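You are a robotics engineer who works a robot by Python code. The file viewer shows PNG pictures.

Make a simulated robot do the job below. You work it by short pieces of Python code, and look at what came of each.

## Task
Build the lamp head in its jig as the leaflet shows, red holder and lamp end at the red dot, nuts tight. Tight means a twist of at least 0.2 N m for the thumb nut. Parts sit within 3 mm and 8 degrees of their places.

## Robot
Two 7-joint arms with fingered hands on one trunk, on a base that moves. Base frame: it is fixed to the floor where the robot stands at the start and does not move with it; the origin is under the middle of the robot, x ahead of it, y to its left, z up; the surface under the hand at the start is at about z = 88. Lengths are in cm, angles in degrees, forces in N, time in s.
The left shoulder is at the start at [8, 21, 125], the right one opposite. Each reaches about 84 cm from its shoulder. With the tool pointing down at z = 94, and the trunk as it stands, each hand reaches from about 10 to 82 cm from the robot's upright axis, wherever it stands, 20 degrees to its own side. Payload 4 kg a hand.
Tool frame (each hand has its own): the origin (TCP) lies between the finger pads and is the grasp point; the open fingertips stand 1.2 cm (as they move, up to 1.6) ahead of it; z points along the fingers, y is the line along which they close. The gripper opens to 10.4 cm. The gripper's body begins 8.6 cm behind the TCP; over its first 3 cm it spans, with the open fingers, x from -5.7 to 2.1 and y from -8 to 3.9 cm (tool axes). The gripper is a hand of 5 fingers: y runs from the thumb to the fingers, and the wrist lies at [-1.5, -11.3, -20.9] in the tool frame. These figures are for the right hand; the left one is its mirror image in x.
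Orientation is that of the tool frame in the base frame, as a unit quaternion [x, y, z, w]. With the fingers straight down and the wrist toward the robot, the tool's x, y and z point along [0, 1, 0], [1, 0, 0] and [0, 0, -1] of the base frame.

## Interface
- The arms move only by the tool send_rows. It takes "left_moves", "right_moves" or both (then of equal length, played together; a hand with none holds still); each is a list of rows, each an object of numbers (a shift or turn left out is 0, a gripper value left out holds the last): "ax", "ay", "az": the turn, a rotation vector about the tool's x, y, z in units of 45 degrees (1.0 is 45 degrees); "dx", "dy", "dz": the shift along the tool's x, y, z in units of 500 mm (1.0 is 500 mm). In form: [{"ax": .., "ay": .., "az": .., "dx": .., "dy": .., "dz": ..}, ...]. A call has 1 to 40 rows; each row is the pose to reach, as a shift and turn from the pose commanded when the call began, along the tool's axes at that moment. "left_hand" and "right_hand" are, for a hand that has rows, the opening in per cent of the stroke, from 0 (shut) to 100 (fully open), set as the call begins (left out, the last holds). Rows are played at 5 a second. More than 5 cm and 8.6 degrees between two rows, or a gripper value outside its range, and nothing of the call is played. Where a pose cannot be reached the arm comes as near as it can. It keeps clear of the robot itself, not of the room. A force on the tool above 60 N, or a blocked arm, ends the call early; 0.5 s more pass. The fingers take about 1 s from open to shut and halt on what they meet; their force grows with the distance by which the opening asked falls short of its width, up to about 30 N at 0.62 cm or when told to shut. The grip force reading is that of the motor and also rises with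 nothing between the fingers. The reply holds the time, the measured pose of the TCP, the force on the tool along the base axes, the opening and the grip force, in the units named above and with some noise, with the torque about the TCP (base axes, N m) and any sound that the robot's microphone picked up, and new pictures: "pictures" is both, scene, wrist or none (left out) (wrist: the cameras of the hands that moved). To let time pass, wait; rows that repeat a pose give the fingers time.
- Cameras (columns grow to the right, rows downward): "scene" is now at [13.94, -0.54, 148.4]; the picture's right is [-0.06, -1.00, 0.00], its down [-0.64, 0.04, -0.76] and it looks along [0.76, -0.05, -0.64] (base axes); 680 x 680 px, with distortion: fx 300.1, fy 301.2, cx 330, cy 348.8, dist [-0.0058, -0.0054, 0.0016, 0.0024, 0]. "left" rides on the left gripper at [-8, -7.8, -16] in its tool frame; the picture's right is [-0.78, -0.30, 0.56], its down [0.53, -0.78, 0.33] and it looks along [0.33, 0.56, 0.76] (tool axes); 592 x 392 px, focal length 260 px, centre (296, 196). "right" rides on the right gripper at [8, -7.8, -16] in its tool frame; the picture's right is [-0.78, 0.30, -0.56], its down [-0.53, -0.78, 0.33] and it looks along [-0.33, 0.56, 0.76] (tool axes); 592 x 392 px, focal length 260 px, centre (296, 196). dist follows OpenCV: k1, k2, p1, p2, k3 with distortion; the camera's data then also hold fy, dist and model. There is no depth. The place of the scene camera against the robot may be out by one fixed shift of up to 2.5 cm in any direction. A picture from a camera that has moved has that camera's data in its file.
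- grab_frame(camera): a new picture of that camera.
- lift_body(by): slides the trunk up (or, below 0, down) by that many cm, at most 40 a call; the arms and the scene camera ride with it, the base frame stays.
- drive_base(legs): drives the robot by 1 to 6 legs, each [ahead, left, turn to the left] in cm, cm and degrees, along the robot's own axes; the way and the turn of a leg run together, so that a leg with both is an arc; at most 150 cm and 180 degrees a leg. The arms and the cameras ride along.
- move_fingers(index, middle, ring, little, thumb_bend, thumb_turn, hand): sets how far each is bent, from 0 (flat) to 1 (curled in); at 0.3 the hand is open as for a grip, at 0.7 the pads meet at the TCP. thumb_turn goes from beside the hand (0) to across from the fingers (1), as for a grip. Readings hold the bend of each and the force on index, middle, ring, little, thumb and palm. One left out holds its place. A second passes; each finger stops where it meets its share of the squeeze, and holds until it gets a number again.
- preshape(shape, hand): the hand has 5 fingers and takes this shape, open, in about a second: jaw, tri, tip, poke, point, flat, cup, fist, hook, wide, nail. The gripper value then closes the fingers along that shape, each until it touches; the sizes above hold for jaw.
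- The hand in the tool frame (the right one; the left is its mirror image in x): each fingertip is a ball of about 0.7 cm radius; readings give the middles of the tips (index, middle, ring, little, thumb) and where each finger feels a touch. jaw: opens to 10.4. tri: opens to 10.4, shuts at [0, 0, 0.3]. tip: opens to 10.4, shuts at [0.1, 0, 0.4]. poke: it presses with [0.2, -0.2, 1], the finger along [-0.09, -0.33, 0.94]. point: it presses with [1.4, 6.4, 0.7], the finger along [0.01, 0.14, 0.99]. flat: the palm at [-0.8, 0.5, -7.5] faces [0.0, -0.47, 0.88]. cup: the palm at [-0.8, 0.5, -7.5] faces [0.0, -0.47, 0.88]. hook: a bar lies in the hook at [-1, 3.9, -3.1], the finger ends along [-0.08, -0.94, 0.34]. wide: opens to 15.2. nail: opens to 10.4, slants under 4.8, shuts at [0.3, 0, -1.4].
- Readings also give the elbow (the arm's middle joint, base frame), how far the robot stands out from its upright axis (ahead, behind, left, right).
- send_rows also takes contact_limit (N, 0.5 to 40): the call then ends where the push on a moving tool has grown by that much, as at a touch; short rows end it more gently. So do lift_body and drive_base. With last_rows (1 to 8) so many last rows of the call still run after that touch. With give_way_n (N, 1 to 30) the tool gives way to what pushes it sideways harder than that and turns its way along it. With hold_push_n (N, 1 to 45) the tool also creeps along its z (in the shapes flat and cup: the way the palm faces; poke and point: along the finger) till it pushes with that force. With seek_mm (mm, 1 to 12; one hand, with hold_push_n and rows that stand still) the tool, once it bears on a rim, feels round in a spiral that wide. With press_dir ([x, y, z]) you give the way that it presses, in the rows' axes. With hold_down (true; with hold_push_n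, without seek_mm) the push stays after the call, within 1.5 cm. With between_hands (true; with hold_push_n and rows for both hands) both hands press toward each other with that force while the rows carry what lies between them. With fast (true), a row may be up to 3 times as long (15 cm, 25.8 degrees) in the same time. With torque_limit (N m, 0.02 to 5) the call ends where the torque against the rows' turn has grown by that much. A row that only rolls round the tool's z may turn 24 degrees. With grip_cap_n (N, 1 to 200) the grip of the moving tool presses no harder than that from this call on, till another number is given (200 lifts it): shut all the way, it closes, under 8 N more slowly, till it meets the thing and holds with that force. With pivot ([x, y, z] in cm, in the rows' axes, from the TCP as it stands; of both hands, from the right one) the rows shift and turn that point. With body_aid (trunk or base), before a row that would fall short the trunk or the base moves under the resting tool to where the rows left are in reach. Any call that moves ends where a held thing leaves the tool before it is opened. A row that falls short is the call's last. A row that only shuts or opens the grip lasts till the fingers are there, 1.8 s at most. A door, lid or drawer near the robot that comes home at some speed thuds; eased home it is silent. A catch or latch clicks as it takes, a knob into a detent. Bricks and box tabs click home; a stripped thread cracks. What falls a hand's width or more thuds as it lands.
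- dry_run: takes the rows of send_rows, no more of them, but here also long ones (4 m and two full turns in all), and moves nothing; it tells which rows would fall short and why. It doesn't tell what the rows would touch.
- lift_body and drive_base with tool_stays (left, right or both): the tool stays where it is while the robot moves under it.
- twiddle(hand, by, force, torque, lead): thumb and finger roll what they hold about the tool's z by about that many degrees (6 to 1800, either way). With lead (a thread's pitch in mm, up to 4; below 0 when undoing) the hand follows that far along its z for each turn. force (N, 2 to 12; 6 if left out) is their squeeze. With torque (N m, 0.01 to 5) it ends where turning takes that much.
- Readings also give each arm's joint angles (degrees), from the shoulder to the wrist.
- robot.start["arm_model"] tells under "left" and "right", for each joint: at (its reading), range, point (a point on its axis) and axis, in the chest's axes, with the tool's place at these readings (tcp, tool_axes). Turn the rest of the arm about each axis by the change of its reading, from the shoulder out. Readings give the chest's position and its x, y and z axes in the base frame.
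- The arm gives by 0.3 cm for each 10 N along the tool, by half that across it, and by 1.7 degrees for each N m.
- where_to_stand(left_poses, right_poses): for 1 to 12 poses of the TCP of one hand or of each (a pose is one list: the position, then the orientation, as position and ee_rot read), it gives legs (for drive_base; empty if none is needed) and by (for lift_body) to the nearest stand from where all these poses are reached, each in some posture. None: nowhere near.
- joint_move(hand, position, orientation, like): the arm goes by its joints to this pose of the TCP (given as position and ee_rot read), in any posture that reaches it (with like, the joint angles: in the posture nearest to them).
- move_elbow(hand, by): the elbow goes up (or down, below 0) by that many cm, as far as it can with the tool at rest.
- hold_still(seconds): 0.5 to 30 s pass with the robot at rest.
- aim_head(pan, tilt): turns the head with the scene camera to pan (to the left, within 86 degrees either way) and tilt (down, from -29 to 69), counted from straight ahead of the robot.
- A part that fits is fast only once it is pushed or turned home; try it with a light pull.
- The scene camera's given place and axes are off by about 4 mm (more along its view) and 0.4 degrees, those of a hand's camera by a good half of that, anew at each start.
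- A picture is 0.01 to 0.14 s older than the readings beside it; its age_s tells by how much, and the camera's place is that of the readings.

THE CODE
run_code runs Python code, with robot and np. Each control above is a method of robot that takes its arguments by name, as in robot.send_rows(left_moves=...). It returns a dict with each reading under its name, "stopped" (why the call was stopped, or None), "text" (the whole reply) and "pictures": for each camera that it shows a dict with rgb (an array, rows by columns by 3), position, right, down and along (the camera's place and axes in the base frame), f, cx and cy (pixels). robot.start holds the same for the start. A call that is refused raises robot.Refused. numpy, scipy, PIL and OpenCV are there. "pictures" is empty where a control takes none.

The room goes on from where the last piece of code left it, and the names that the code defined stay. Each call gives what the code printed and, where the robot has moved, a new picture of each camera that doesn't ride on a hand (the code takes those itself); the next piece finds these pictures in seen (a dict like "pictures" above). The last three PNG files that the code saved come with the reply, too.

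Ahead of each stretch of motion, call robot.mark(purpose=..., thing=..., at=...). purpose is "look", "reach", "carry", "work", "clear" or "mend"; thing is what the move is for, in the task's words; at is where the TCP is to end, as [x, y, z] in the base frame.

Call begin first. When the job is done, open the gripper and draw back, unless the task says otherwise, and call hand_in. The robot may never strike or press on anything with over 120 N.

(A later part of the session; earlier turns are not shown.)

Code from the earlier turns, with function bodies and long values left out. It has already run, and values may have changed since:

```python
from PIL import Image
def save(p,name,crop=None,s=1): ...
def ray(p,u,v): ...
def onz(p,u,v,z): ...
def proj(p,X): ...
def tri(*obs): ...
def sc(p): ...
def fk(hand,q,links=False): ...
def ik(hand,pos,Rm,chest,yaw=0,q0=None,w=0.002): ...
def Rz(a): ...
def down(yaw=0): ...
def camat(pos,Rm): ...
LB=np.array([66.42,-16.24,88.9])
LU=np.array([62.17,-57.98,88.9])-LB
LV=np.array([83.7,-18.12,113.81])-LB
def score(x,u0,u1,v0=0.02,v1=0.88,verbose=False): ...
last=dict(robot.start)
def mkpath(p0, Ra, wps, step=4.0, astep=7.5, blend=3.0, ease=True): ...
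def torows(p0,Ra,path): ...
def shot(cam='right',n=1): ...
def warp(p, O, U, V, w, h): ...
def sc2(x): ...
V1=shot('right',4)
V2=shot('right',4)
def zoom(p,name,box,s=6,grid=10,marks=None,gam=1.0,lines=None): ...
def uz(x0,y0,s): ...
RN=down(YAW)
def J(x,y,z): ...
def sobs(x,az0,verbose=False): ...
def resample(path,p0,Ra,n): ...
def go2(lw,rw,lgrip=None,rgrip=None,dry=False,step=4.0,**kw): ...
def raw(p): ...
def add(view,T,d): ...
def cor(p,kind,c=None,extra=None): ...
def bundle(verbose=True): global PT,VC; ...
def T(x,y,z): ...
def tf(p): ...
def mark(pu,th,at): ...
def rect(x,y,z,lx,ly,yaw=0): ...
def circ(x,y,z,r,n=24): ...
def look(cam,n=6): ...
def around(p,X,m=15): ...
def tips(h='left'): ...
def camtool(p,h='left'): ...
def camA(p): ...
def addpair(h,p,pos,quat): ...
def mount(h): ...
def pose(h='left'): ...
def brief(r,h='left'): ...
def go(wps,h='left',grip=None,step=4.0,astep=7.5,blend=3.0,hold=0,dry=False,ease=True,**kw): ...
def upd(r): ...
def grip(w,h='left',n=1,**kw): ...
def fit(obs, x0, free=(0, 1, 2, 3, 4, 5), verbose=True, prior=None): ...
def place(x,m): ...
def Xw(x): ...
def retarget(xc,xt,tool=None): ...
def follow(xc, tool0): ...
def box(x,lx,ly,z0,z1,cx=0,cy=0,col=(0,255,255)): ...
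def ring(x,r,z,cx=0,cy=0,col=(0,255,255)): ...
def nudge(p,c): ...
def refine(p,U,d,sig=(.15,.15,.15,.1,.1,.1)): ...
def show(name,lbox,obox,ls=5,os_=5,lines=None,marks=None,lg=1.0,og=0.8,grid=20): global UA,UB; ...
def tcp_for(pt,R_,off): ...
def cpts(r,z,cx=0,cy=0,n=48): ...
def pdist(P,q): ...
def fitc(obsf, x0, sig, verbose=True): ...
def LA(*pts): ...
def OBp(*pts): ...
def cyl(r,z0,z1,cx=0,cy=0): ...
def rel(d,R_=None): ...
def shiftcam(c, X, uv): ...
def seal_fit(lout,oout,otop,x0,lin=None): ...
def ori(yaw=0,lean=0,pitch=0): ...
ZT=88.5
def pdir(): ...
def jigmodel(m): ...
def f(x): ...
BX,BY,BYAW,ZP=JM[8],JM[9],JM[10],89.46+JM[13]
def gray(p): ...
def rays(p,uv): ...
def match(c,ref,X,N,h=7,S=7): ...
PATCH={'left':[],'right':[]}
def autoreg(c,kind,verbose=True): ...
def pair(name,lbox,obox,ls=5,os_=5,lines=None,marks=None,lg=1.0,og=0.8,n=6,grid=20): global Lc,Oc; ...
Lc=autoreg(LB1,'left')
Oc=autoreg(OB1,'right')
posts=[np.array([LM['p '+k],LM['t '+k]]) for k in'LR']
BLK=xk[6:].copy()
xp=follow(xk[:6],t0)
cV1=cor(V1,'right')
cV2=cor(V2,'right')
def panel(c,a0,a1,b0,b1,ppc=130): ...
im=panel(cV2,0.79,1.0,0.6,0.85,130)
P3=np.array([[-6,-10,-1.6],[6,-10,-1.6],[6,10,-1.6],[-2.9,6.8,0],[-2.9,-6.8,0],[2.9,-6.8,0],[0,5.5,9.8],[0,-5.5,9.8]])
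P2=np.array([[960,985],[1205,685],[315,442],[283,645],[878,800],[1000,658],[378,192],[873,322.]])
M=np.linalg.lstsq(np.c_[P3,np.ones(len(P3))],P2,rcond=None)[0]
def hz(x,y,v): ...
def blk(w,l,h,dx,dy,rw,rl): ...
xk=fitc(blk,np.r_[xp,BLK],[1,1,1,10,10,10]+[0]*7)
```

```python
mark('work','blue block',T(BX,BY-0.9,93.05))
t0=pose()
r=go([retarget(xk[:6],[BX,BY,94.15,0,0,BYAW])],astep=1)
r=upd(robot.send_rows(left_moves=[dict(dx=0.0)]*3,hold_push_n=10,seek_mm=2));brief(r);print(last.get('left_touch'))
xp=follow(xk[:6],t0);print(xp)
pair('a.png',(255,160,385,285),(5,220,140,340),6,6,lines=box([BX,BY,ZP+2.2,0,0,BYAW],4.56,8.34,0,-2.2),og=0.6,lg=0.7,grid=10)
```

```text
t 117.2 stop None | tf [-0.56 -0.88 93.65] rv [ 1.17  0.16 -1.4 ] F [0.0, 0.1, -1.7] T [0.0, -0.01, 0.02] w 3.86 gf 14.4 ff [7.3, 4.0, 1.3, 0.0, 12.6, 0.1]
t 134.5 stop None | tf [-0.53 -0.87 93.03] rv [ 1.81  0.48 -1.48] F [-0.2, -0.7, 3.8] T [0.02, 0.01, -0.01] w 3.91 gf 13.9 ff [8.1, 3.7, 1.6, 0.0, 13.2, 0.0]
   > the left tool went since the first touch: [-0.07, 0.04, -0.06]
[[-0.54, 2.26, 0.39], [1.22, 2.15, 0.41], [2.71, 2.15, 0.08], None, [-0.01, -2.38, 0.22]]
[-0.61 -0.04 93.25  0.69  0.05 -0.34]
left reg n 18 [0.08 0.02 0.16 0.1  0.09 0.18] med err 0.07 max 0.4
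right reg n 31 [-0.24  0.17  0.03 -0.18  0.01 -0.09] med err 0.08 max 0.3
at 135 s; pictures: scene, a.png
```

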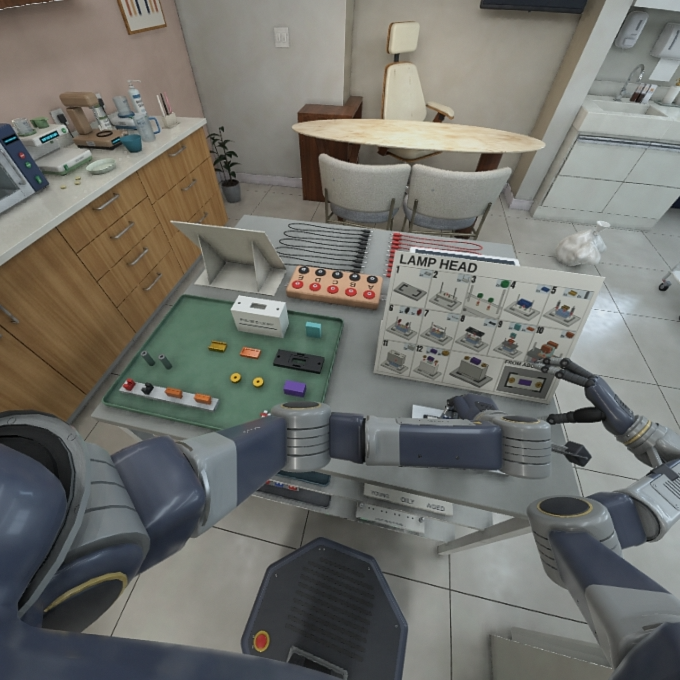

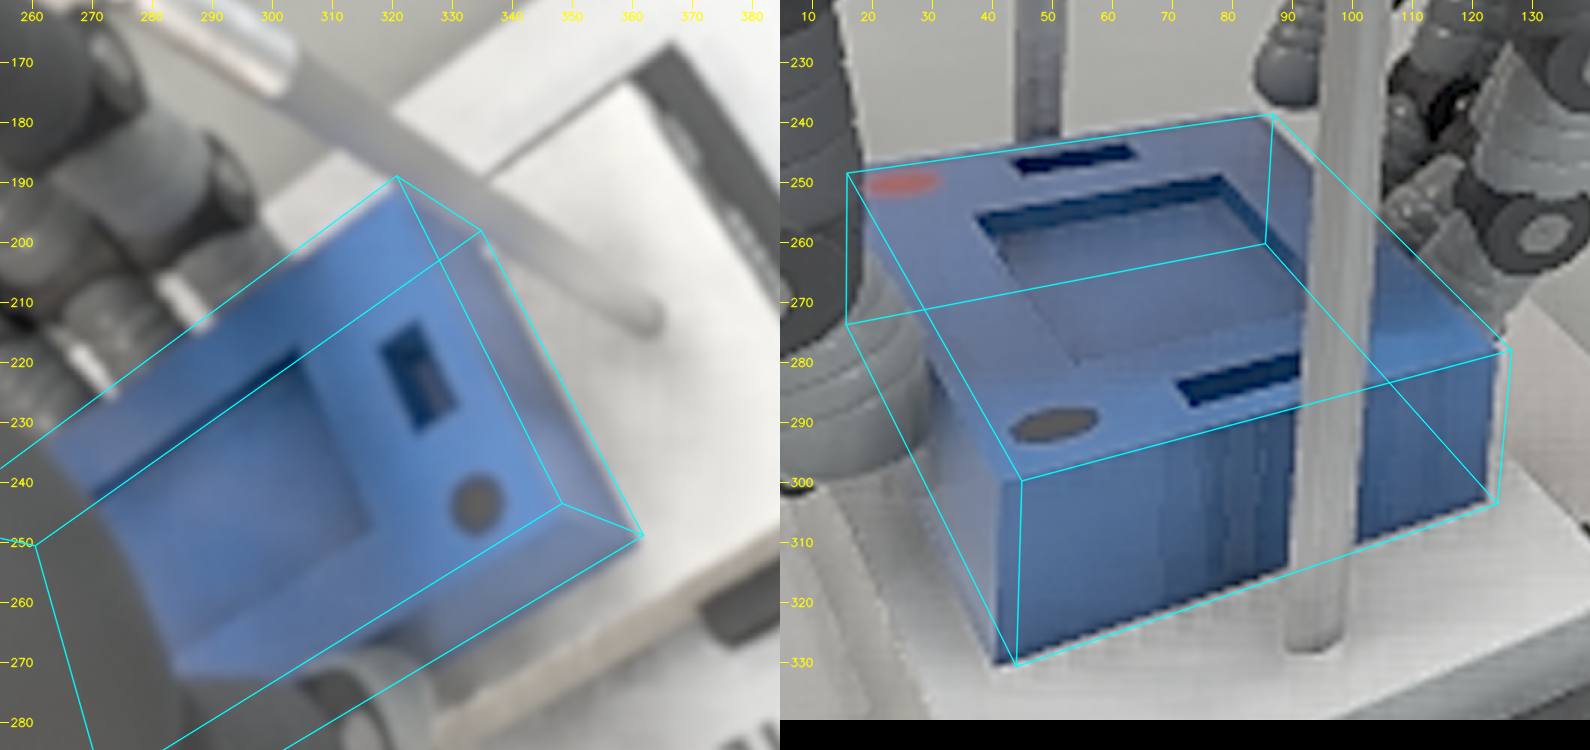

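```python
mark('clear','blue block',T(BX,BY-0.9,103))
r=grip(6.2)
q=tf(pose()[0]);RF=np.array([11.7,62.25]);RR_=ori(0,10)
mark('reach','reflector',T(*RF,88.4))
wp=[(T(q[0],q[1],98),RN),(T(q[0],q[1]+0.3,104),RN),(T(1,25,104),RN),(T(RF[0]-2.5,RF[1]-3,101),RR_),(T(RF[0]-1.5,RF[1],95),RR_)]
r=go(wp,blend=4)
r=upd(robot.preshape(shape='nail',hand='left'));brief(r)
L24=look('left');O8=autoreg(look('right'),'right')
zoom(L24,'a.png',(290,195,380,275),10,10,gam=1.0)
zoom(O8,'b.png',(0,145,170,392),4.5,10,lines=posts+box([BX,BY,ZP+2.2,0,0,BYAW],4.56,8.34,0,0),gam=0.7);
```

```text
t 136.7 stop None | tf [-0.73 -0.89 92.91] rv [ 1.89  0.46 -1.4 ] F [0.2, -0.6, 1.0] T [0.0, -0.02, 0.01] w 6.23 gf 0.0 ff [0.1, 0.0, 0.1, 0.0, 0.1, 0.0]
   tips [[-0.53, 3.79, 0.45], [1.1, 3.83, 0.41], [2.72, 3.84, 0.01], [4.24, 4.11, -1.13], [0.06, -3.87, 0.25]] 
   touch None
t 141.9 stop None | tf [10.15 62.4  94.52] rv [9.65 0.17 0.17] F [-0.6, -0.8, 1.0] T [-0.01, -0.01, -0.01] w 6.28 gf 0.1 ff [0.0, 0.1, 0.0, 0.1, 0.1, 0.1]
t 142.8 stop None | tf [10.16 62.39 94.52] rv [9.64 0.16 0.17] F [-0.1, -0.4, 0.6] T [0.0, -0.02, -0.01] w 9.71 gf 0.1 ff [0.0, 0.0, 0.1, 0.0, 0.1, 0.0]
right reg n 33 [-0.15  0.2   0.03 -0.14 -0.01  0.01] med err 0.06 max 1.6
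at 148 s; pictures: scene, a.png, b.png
```

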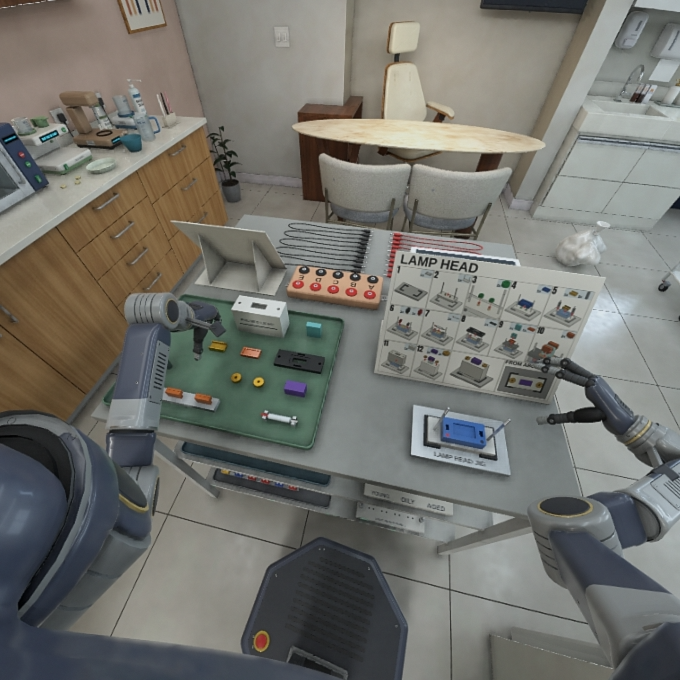

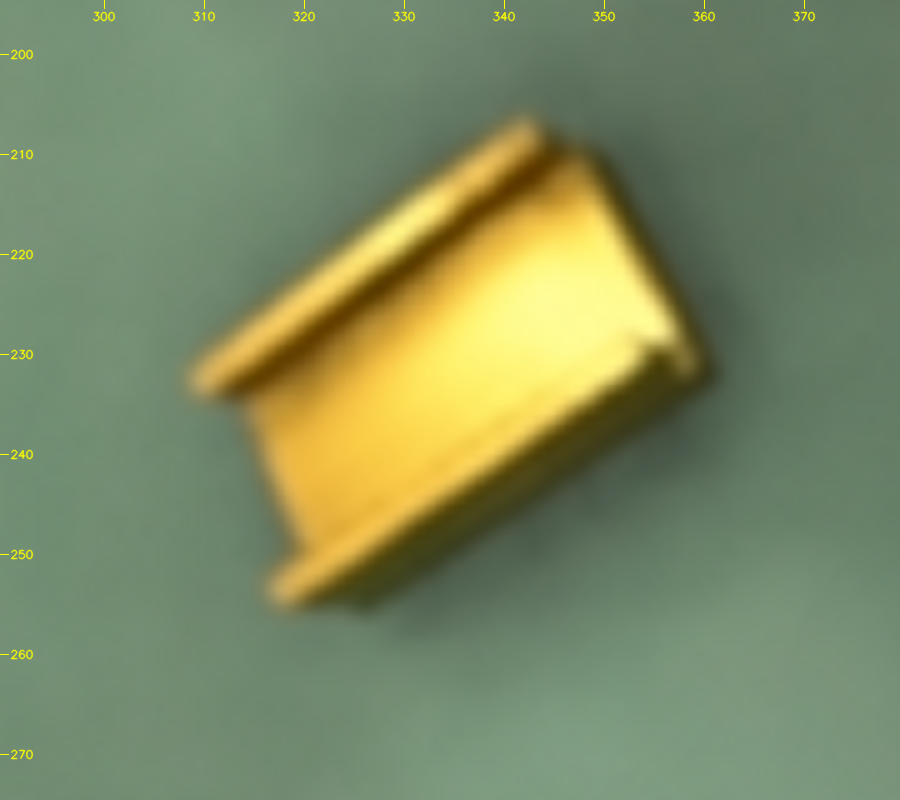

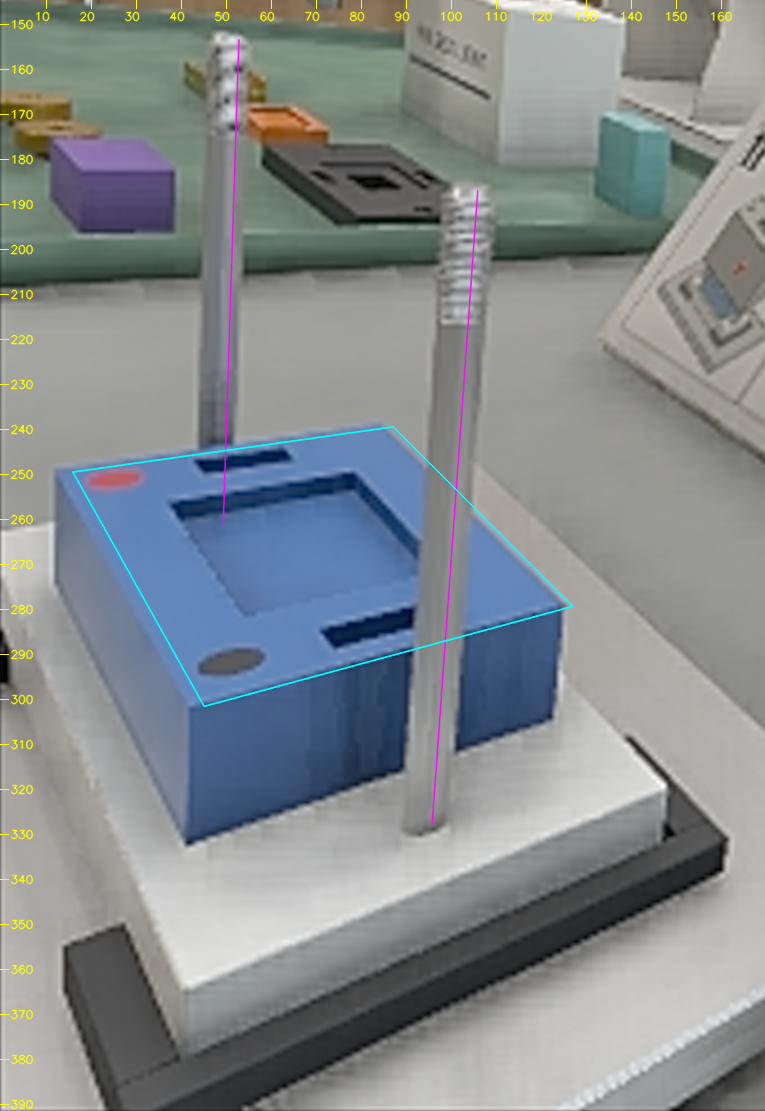

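```python
PATCH['right']=[p for p in PATCH['right'] if not(abs(tf(p[1])[0]-BX)<0.3 and p[1][2]>95)]
u=uz(290,195,10);u3=uz(320,90,4.5)
xr=fitc(lambda w,l,h:[(L24,[[w,l,h],[w,-l,h],[-w,l,h],[-w,-l,h],[-w,-l,0],[-w,l,0]],[u(*p) for p in[(183,378),(528,115),(275,608),(660,348),(720,378),(365,615)]],'p'),
 (VC['L3'],[[w,l,h],[w,-l,h],[-w,-l,h],[-w,l,h]],[u3(*p) for p in[(594,957),(805,866),(905,995),(676,1088)]],'p')],[*RF,88.5,0,0,0,1.2,2.05,1.3],[1,1,.05,0,0,5,.2,.2,.3])
u=uz(0,145,4.5)
xk=fitc(lambda w,l,h,dx,dy,rw,rl:[(O8,[[-w,-l,0],[w,-l,0],[-w,-l,-h],[w,-l,-h],[w,l,0],[-w,l,0],[-dx,-dy,0],[-dx,dy,0],[0,dy,0],[-rw,rl,0],[rw,rl,0]],[u(*p) for p in[(190,703),(563,606),(187,845),(554,716),(384,424),(54,467),(231,661),(115,479),(242,461),(168,502),(357,472)]],'p')],np.r_[BX,BY,ZP+2.2,0,0,0,BLK],[1,1,.01,0,0,5]+[0]*7)
```

```text
fit [11.74 62.27 88.59  0.    0.    0.76  1.24  2.16  1.32] 
 sd [0.01 0.01 0.06 0.   0.   0.29 0.01 0.01 0.07] 
 res [[0.3, -0.1, -0.3, 0.1, 0.3, 0.2, -1.2, 0.6, 0.7, -0.3, 0.1, 0.6], [-0.1, 0.0, 0.1, 0.0, 0.1, -0.2, -0.2, -1.2]]
fit [-0.58  0.06 93.28  0.    0.    0.29  2.28  4.17  2.2   1.69  3.4   1.27  2.16] 
 sd [0.01 0.03 0.01 0.   0.   0.13 0.   0.   0.   0.   0.   0.   0.  ] 
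 res [[0.1, 0.1, -0.3, -0.8, -0.1, -0.5, -0.6, 0.4, -0.9, 0.1, 0.5, 0.7, 0.2, 0.3, 0.1, 0.2, 0.5, -0.1, 0.1, 0.1, -0.9, -0.0]]
at 148 s; pictures: none, as the robot has not moved
```

```python
SP=np.array([-0.12,-0.12,-0.95])
g=tcp_for(T(xr[0],xr[1],ZT+0.85),RR_,SP)
r=go([(g+[0,0,3],RR_),(g+[0,0,0.8],RR_)],grip=3.3,step=1.2);print(last['left_fingertips'])
r=go([(g,RR_)],step=0.3,ease=False,contact_limit=3);print(tf(g),last['left_fingertips'])
r=grip(0,n=6,grip_cap_n=7)
L25=look('left');tg0=pose()
zoom(L25,'a.png',(250,195,340,285),10,10,lines=box(xr[:6],2.4,4.2,0,1.33),gam=0.9);
```

```text
t 152.3 stop None | tf [11.92 62.56 89.12] rv [10.09  0.05  0.12] F [-0.1, 0.3, -0.2] T [0.03, 0.02, 0.03] w 3.1 gf 0.0 ff [0.0, 0.0, 0.0, 0.1, 0.0, 0.0]
[[-0.17, 2.08, -1.47], [0.85, -0.4, -4.88], [2.56, -0.71, -5.69], [3.7, -0.81, -6.29], [-0.15, -2.12, -1.61]]
t 153.2 stop None | tf [11.81 62.52 88.49] rv [10.21  0.13  0.08] F [-0.3, 0.4, 0.2] T [0.0, 0.05, -0.05] w 3.26 gf 0.0 ff [0.0, 0.0, 0.0, 0.0, 0.0, 0.0]
[11.86 62.55 88.44] [[-0.17, 2.26, -1.36], [0.91, -0.43, -4.74], [2.42, -0.62, -5.44], [3.68, -0.82, -6.23], [-0.24, -2.4, -1.54]]
t 155.2 stop None | tf [11.86 62.52 88.5 ] rv [10.1   0.08  0.01] F [0.4, 0.6, 1.7] T [0.03, 0.01, -0.02] w 2.02 gf 6.4 ff [6.8, 0.0, 0.0, 0.0, 6.7, 0.0]
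   tips [[-0.35, 1.69, -1.37], [0.87, -0.34, -5.82], [2.5, -0.64, -6.51], [3.73, -0.56, -6.96], [-0.24, -1.9, -1.49]] 
   touch [[-0.1, 1.21, -1.01], None, None, None, [-0.09, -1.26, -1.02]]
at 155 s; pictures: scene, a.png
```

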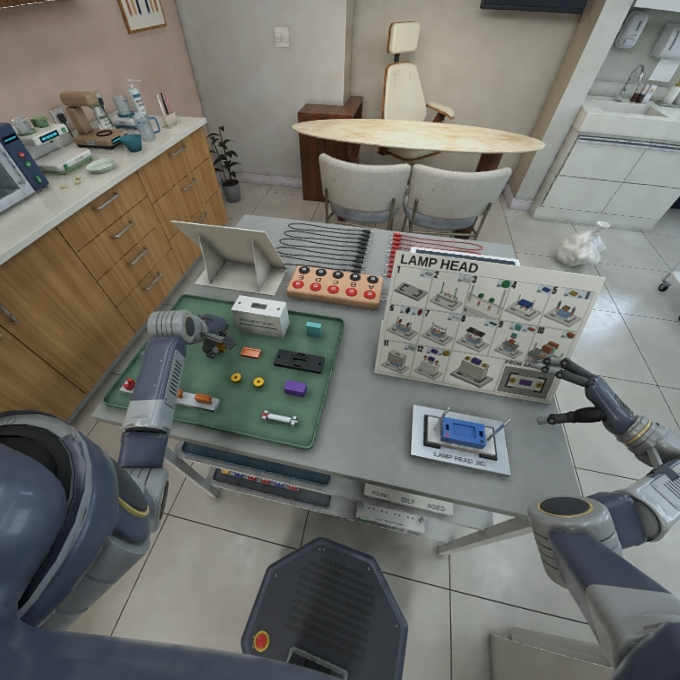

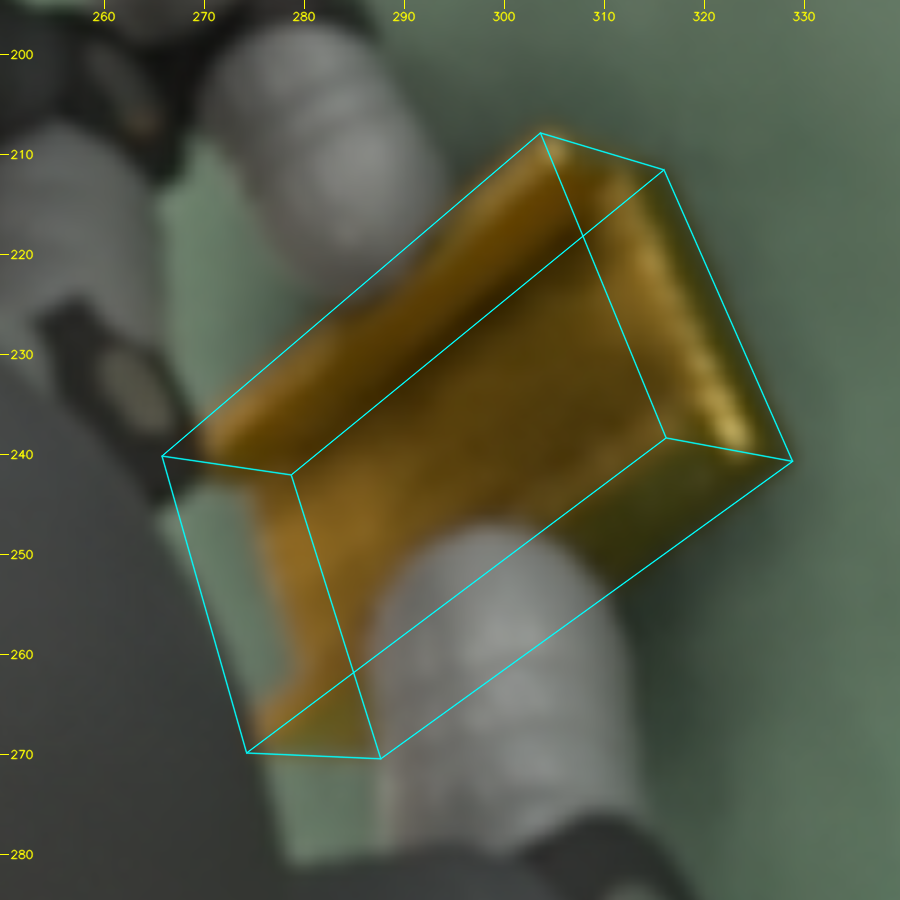

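```python
def place_path(xc,xt,tool,first=5,via=((3,55,102),(0.5,25,103.5)),back=9,axis=True):
    g,R_=retarget(xc,xt,tool);p,R0_=pose()
    wp=[(p+[0,0,first],R0_)]+[(T(*v),R0_ if i==0 else R_) for i,v in enumerate(via)]
    a=R_[:,2] if axis else np.array([0,0,-1.])
    k=max(back,(via[-1][2]-g[2])/-a[2])
    return wp+[(g-a*k,R_),(g,R_)]
mark('carry','reflector',T(xk[0],xk[1]+0.3,92.9))
r=go([rel([0,0,2])],step=0.8,ease=False);print(last.get('left_touch'))
if not r['stopped']:
    wp=place_path(xr[:6],[xk[0],xk[1],93.9,0,0,0],tg0,first=4,via=((6,56,100),(0.5,25,103.5)))
    r=go(wp,step=3.5,hold=1);print(last.get('left_touch'))
    xp=follow(xr[:6],tg0);print(xp)
    pair('a.png',(255,190,355,285),(20,215,120,305),8,8,og=0.7,lg=0.8,grid=10)
```

```text
t 156.3 stop None | tf [11.77 62.58 90.61] rv [10.26  0.06  0.16] F [-0.8, 0.9, -0.4] T [-0.01, -0.02, 0.01] w 2.0 gf 6.6 ff [6.1, 0.0, 0.0, 0.0, 6.2, 0.0]
[[-0.1, 1.2, -1.07], None, None, None, [-0.09, -1.34, -1.02]]
t 162.2 stop None | tf [-0.64  0.25 94.  ] rv [ 9.86  0.1  -0.84] F [0.2, 1.1, 0.3] T [0.0, -0.02, 0.03] w 1.96 gf 7.0 ff [6.9, 0.0, 0.0, 0.1, 6.8, 0.1]
[[0.04, 1.2, -0.99], None, None, None, [-0.09, -1.3, -1.0]]
[-0.77 -0.   94.09 -0.24  0.1  -0.09]
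left reg n 18 [0.02 0.02 0.08 0.04 0.06 0.1 ] med err 0.08 max 3.5
right reg n 32 [-0.07  0.2   0.14 -0.07 -0.05  0.14] med err 0.08 max 1.3
at 162 s; pictures: scene, a.png
```

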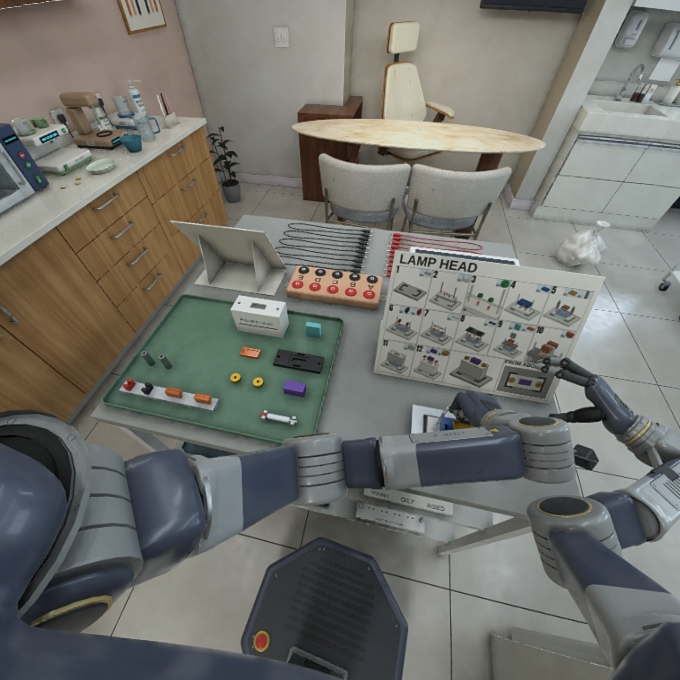

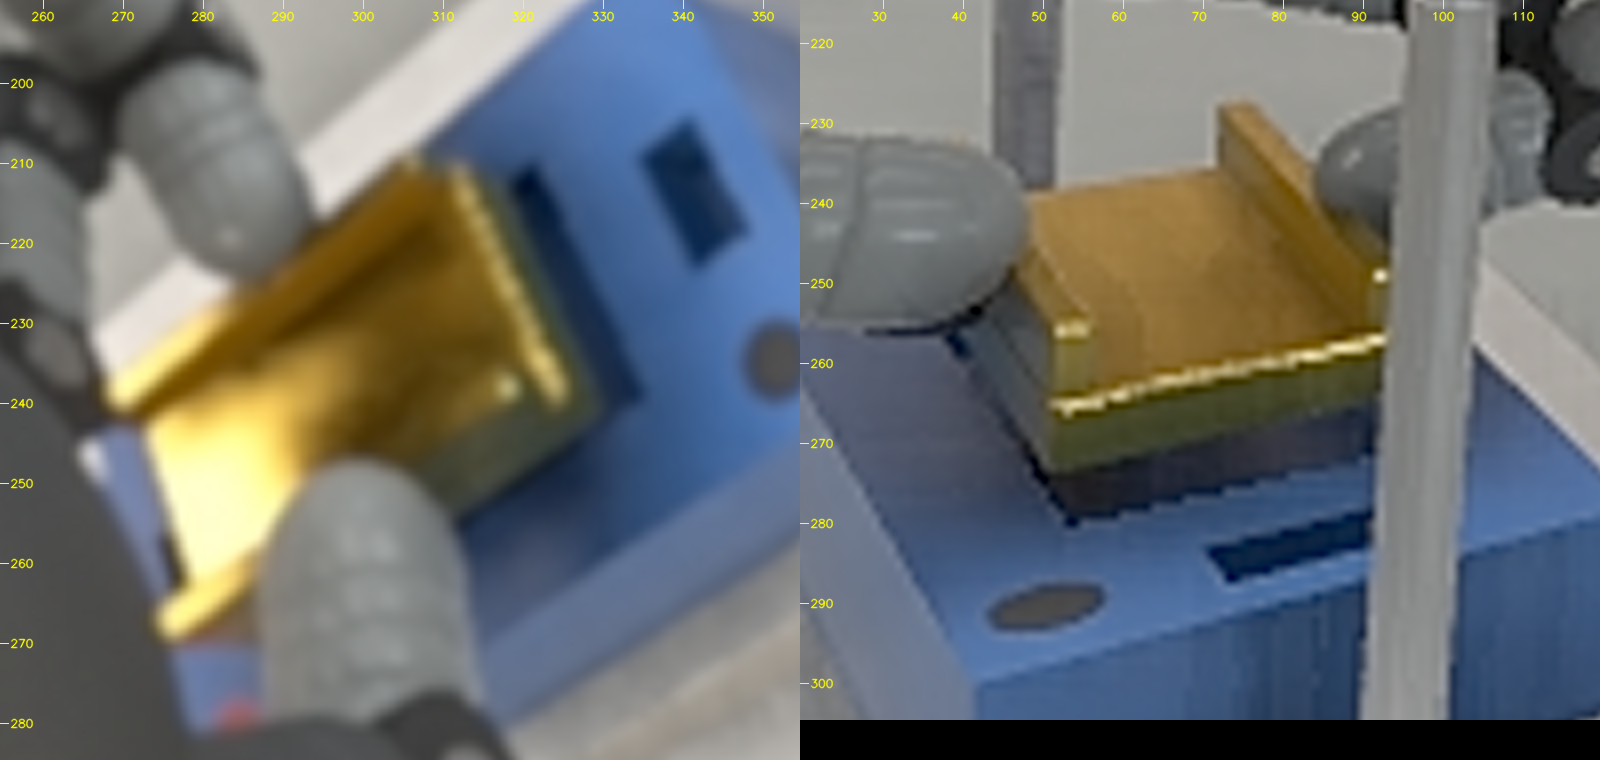

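```python
xr2=fitc(lambda w,l,h:[(Lc,[[w,l,h],[w,-l,h],[-w,l,h],[-w,-l,h],[-w,-l,0]],LA((104,390),(408,150),(168,640),(510,394),(604,408)),'p'),
 (Oc,[[w,l,h],[-w,-l,h],[-w,-l,0]],OBp((1250,101),(1054,329),(1052,477)),'p'),(Oc,[[-w,-l,0],[w,-l,0]],OBp((1200,440),(1370,403)),'c'),(Oc,[[w,l,h],[w,-l,h]],OBp((1310,170),(1385,245)),'c'),(Oc,[[-w,l,0],[-w,-l,0]],OBp((975,365)),'c')],np.r_[xp,1.2,2.1,1.33],[1,1,1,10,10,10,.05,.05,.1])
xk2=fitc(lambda w,l,h,dx,dy,rw,rl:[(Lc,[[0,-dy,0],[rw,-rl,0],[-rw,-rl,0],[-dx,-dy,0]],LA((693,193),(533,163),(647,398),(778,360)),'p'),(Oc,[[-w,-l,0],[-dx,-dy,0],[-rw,-rl,0],[-rw,rl,0]],OBp((975,685),(1046,606),(1070,528),(941,338)),'p')],xk,[1,1,.02,0,0,1]+[0]*7)
```

```text
fit [-0.75  0.03 93.84  2.33 -0.87  0.13  1.21  2.04  1.38] 
 sd [0.02 0.04 0.03 0.96 0.77 0.58 0.01 0.03 0.03] 
 res [[-1.0, 1.1, -0.4, -0.2, 0.2, -0.2, 0.2, -0.1, 0.5, 0.7], [0.0, 0.3, 0.0, -0.0, -0.2, -0.3], [-0.1, -0.0], [0.2, -0.3], [0.7]]
fit [-0.58  0.   93.27  0.    0.    0.11  2.28  4.17  2.2   1.69  3.4   1.27  2.16] 
 sd [0.02 0.02 0.02 0.   0.   0.26 0.   0.   0.   0.   0.   0.   0.  ] 
 res [[0.1, 0.3, 0.4, -0.2, -0.1, 0.0, 0.2, 0.4], [-0.0, -0.3, 0.4, 0.5, 0.3, -0.3, -0.3, -1.1]]
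at 162 s; pictures: none, as the robot has not moved
```

```python
t0=pose();BKP=xk2[:6].copy()
r=go([retarget(xr2[:6],[BKP[0],BKP[1],93.6,1,0,0.1]),retarget(xr2[:6],[BKP[0],BKP[1],92.8,1,0,0.1])],step=0.18,astep=1,blend=0.05,ease=False,contact_limit=3);print(last.get('left_touch'))
xp=follow(xr2[:6],t0);print(xp)
pair('a.png',(255,190,355,285),(20,215,120,305),8,8,og=0.7,lg=0.8,grid=10,lines=box(BKP,2.54,4.33,0,0))
```

```text
t 164.1 stop stopped in row 7 (left hand): the force on the tool changed by as much as was asked; the commanded pose now lies on the row's line, as far along as the tool got | tf [-0.47  0.25 93.26] rv [ 8.44  0.9  -0.91] F [-1.4, -0.5, 0.7] T [0.04, -0.01, -0.02] w 1.96 gf 7.2 ff [7.0, 0.0, 0.1, 0.1, 7.5, 0.0]
   > stopped in row 7 (left hand): the force on the tool changed by as much as was asked; the commanded pose now lies on the row's line, as far along as the tool got
[[0.03, 1.25, -0.98], None, None, None, [-0.17, -1.34, -0.9]]
[-0.59  0.03 93.09  0.92 -0.06  0.11]
left reg n 17 [ 0.05 -0.05  0.12 -0.02 -0.02  0.11] med err 0.08 max 0.5
right reg n 32 [-0.08  0.21  0.14 -0.08 -0.04  0.15] med err 0.1 max 1.2
at 164 s; pictures: scene, a.png
```

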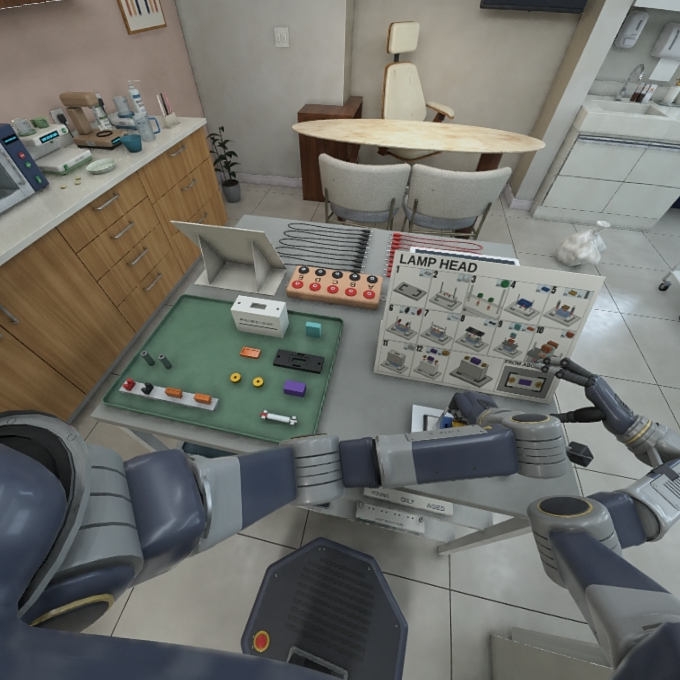

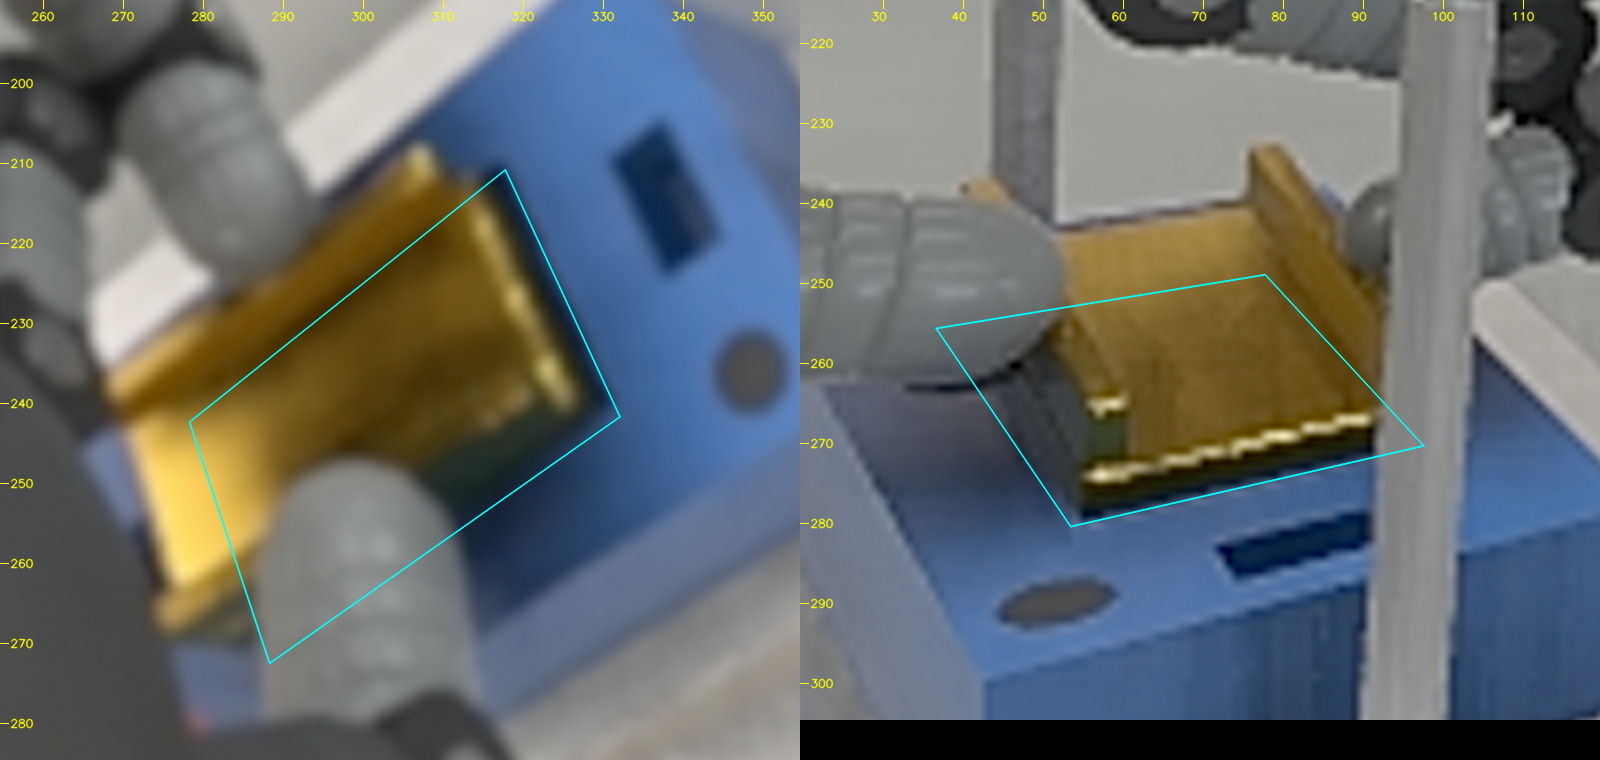

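```python
xr3=fitc(lambda w,l,h:[(Lc,[[w,l,h],[w,-l,h],[-w,l,h]],LA((100,378),(420,142),(163,625)),'p'),
 (Oc,[[w,l,h],[-w,-l,h],[-w,l,h]],OBp((1280,143),(1089,404),(962,184)),'p'),(Oc,[[w,l,h],[w,-l,h]],OBp((1340,213),(1385,268)),'c'),(Oc,[[-w,-l,.62],[w,-l,.62]],OBp((1100,476),(1230,449),(1360,418)),'c')],np.r_[xp,xr2[6:]],[1,1,1,10,10,10,0,0,0])
xk2=fitc(lambda w,l,h,dx,dy,rw,rl:[(Lc,[[0,-dy,0],[-dx,-dy,0]],LA((665,198),(752,371)),'p'),(Oc,[[-w,-l,0],[-dx,-dy,0]],OBp((984,681),(1056,603)),'p'),(Oc,[[-rw,-rl,0],[rw,-rl,0]],OBp((1100,515),(1360,457)),'c')],xk2,[1,1,.02,0,0,.5]+[0]*7)
print([tf(place(xr3[:6],[a,b,0])) for a in(-1.2,1.2) for b in(-2.05,2.05)])
```

```text
fit [-0.51 -0.06 93.3   6.03 -1.15 -0.39  1.21  2.04  1.38] 
 sd [0.03 0.05 0.03 0.43 0.76 0.41 0.   0.   0.  ] 
 res [[-1.5, 0.6, 1.0, -0.4, 0.1, 0.4], [0.5, -0.1, 0.1, -0.1, 0.4, 0.1], [-0.2, -0.5], [-0.0, 0.3, 0.1]]
fit [-0.51 -0.   93.29  0.    0.    0.05  2.28  4.17  2.2   1.69  3.4   1.27  2.16] 
 sd [0.03 0.02 0.02 0.   0.   0.43 0.   0.   0.   0.   0.   0.   0.  ] 
 res [[-0.1, 0.2, 0.1, 0.3], [0.0, -0.4, 0.2, 0.3], [-0.3, -0.1]]
[array([-1.72, -2.09, 93.06]), array([-1.7 ,  1.99, 93.49]), array([ 0.68, -2.11, 93.11]), array([ 0.7 ,  1.97, 93.54])]
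at 164 s; pictures: none, as the robot has not moved
```

```python
r=go([rel([-0.02,0,-0.42])],step=0.14,ease=False,contact_limit=4);print(last.get('left_touch'))
mark('clear','reflector',T(BKP[0],BKP[1]-1.5,103))
r=grip(3.4)
BKP=xk2[:6].copy()
pair('a.png',(255,190,355,285),(20,215,120,305),8,8,og=0.7,lg=0.8,grid=10,lines=box(BKP,2.42,4.1,0.98,0.98))
```

```text
t 165.4 stop stopped in row 4 (left hand): the force on the tool changed by as much as was asked; the commanded pose now lies on the row's line, as far along as the tool got | tf [-0.52  0.23 93.26] rv [ 8.41  0.89 -0.9 ] F [1.2, -0.4, 0.8] T [0.0, -0.01, 0.02] w 1.96 gf 6.9 ff [6.8, 0.0, 0.0, 0.0, 6.5, 0.0]
   > stopped in row 4 (left hand): the force on the tool changed by as much as was asked; the commanded pose now lies on the row's line, as far along as the tool got
[[-0.06, 1.23, -1.03], None, None, None, [-0.04, -1.33, -0.99]]
t 166.9 stop None | tf [-0.54  0.33 93.24] rv [ 8.54  0.86 -0.98] F [-0.9, 0.2, -0.3] T [-0.01, -0.01, 0.03] w 3.34 gf 0.0 ff [0.0, 0.1, 0.0, 0.0, 0.0, 0.0]
   tips [[-0.18, 2.39, -1.37], [0.99, -0.38, -4.71], [2.57, -0.59, -5.74], [3.74, -0.87, -6.41], [-0.24, -2.52, -1.45]] 
   touch None
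left reg n 14 [ 0.03 -0.02  0.02  0.02  0.    0.11] med err 0.09 max 0.4
right reg n 32 [-0.06  0.21  0.14 -0.08 -0.04  0.15] med err 0.09 max 1.3
at 167 s; pictures: scene, a.png
```

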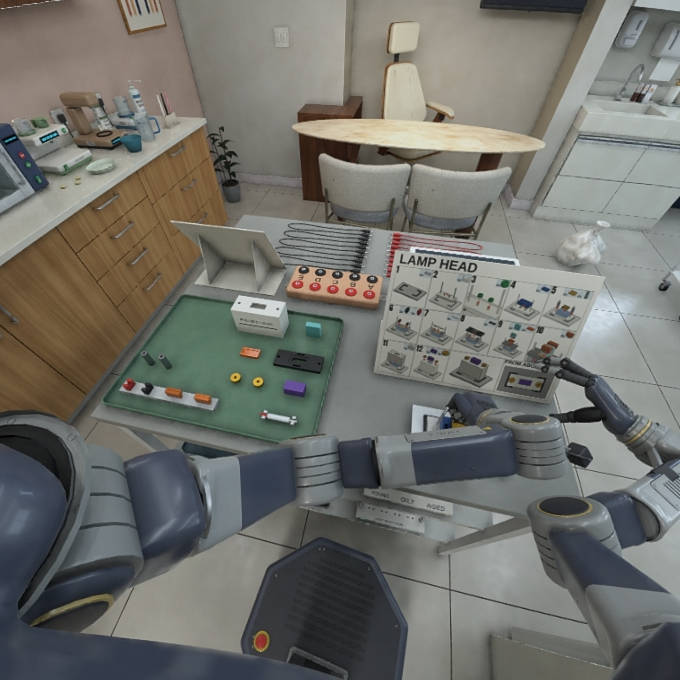

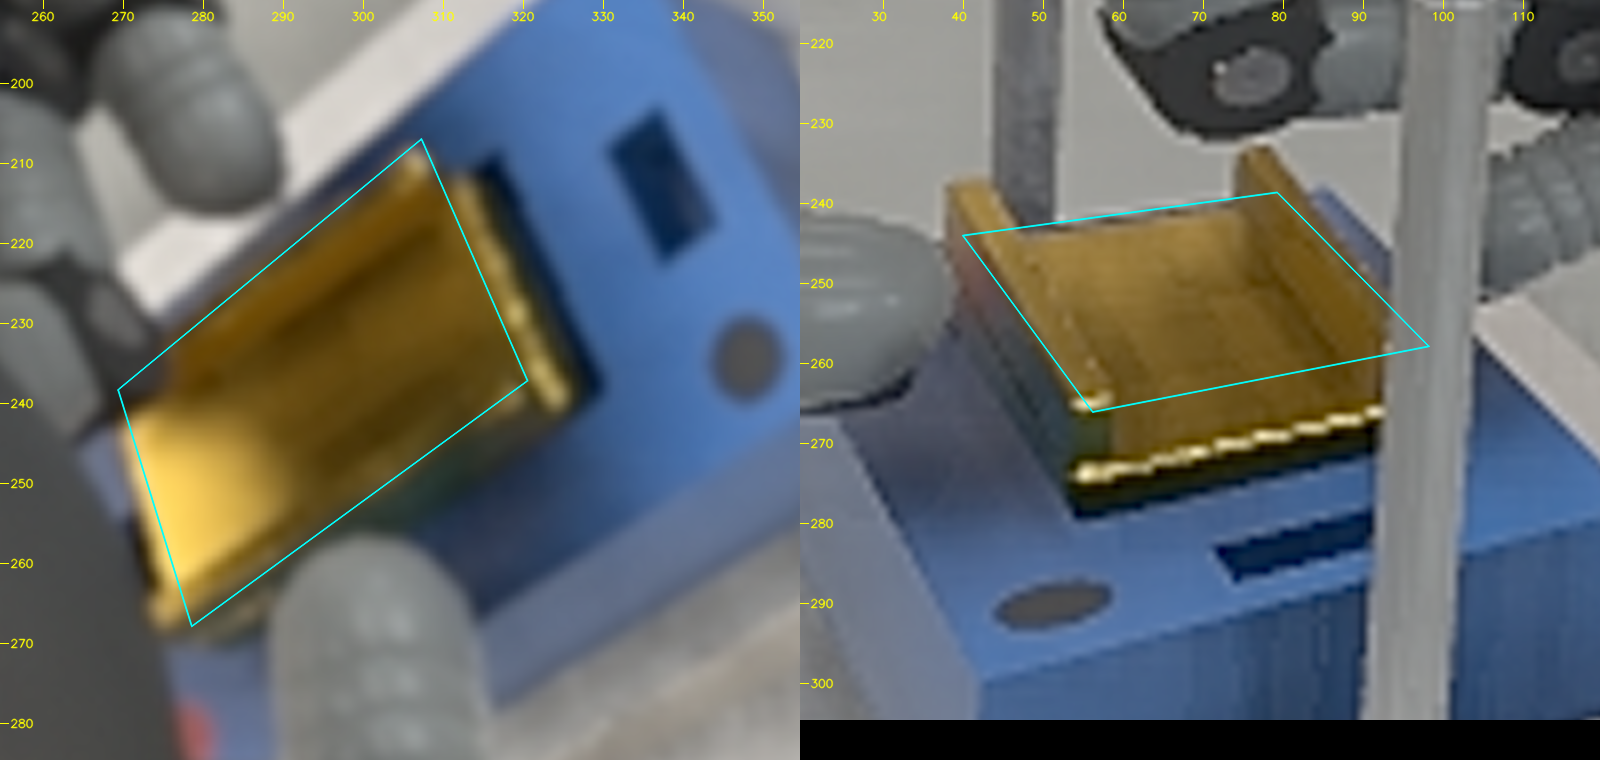

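```python
mark('mend','reflector',rel([0,-0.25,-0.2])[0])
r=grip(0,n=5,grip_cap_n=5)
r=go([rel([0,-0.3,0])],step=0.1,ease=False,contact_limit=2.5)
r=go([rel([0,0,-0.3])],step=0.15,ease=False,contact_limit=3)
r=grip(3.4)
pair('a.png',(255,190,355,285),(20,215,120,305),8,8,og=0.7,lg=0.8,grid=10,lines=box(BKP,2.42,4.1,0.98,0.98))
```

```text
t 168.8 stop None | tf [-0.46  0.33 93.44] rv [ 8.45  0.81 -0.87] F [0.1, 0.1, 2.4] T [-0.07, 0.02, 0.02] w 1.9 gf 4.9 ff [6.0, 0.0, 0.0, 0.0, 6.4, 0.0]
   tips [[-0.32, 1.68, -1.25], [0.89, -0.28, -5.61], [2.52, -0.63, -6.31], [3.64, -0.73, -6.91], [-0.37, -1.97, -1.53]] 
   touch [[-0.15, 1.24, -1.04], None, None, None, [-0.11, -1.29, -0.98]]
t 169.9 stop None | tf [-0.55  0.11 93.28] rv [ 8.48  0.99 -0.97] F [0.7, 1.0, 0.1] T [-0.03, -0.01, 0.02] w 1.86 gf 4.9 ff [5.6, 0.0, 0.1, 0.0, 5.3, 0.0]
t 171.2 stop stopped in row 3 (left hand): the force on the tool changed by as much as was asked; the commanded pose now lies on the row's line, as far along as the tool got | tf [-0.63 -0.02 93.2 ] rv [ 8.41  0.88 -0.87] F [-0.9, 0.5, 0.8] T [0.0, -0.02, 0.05] w 1.86 gf 4.8 ff [5.5, 0.1, 0.0, 0.1, 5.7, 0.0]
   > stopped in row 3 (left hand): the force on the tool changed by as much as was asked; the commanded pose now lies on the row's line, as far along as the tool got
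t 172.7 stop None | tf [-0.55 -0.01 93.21] rv [ 8.37  0.88 -0.9 ] F [0.0, -0.6, -0.6] T [-0.03, 0.01, -0.02] w 3.39 gf 0.0 ff [0.0, 0.0, 0.0, 0.0, 0.0, 0.0]
   tips [[-0.22, 2.39, -1.34], [0.92, -0.42, -4.73], [2.48, -0.77, -5.75], [3.62, -0.97, -6.31], [-0.22, -2.51, -1.55]] 
   touch None
left reg n 14 [ 0.02 -0.04  0.17  0.05  0.    0.18] med err 0.11 max 0.6
right reg n 32 [-0.07  0.2   0.14 -0.07 -0.05  0.14] med err 0.08 max 1.2
at 173 s; pictures: scene, a.png
```

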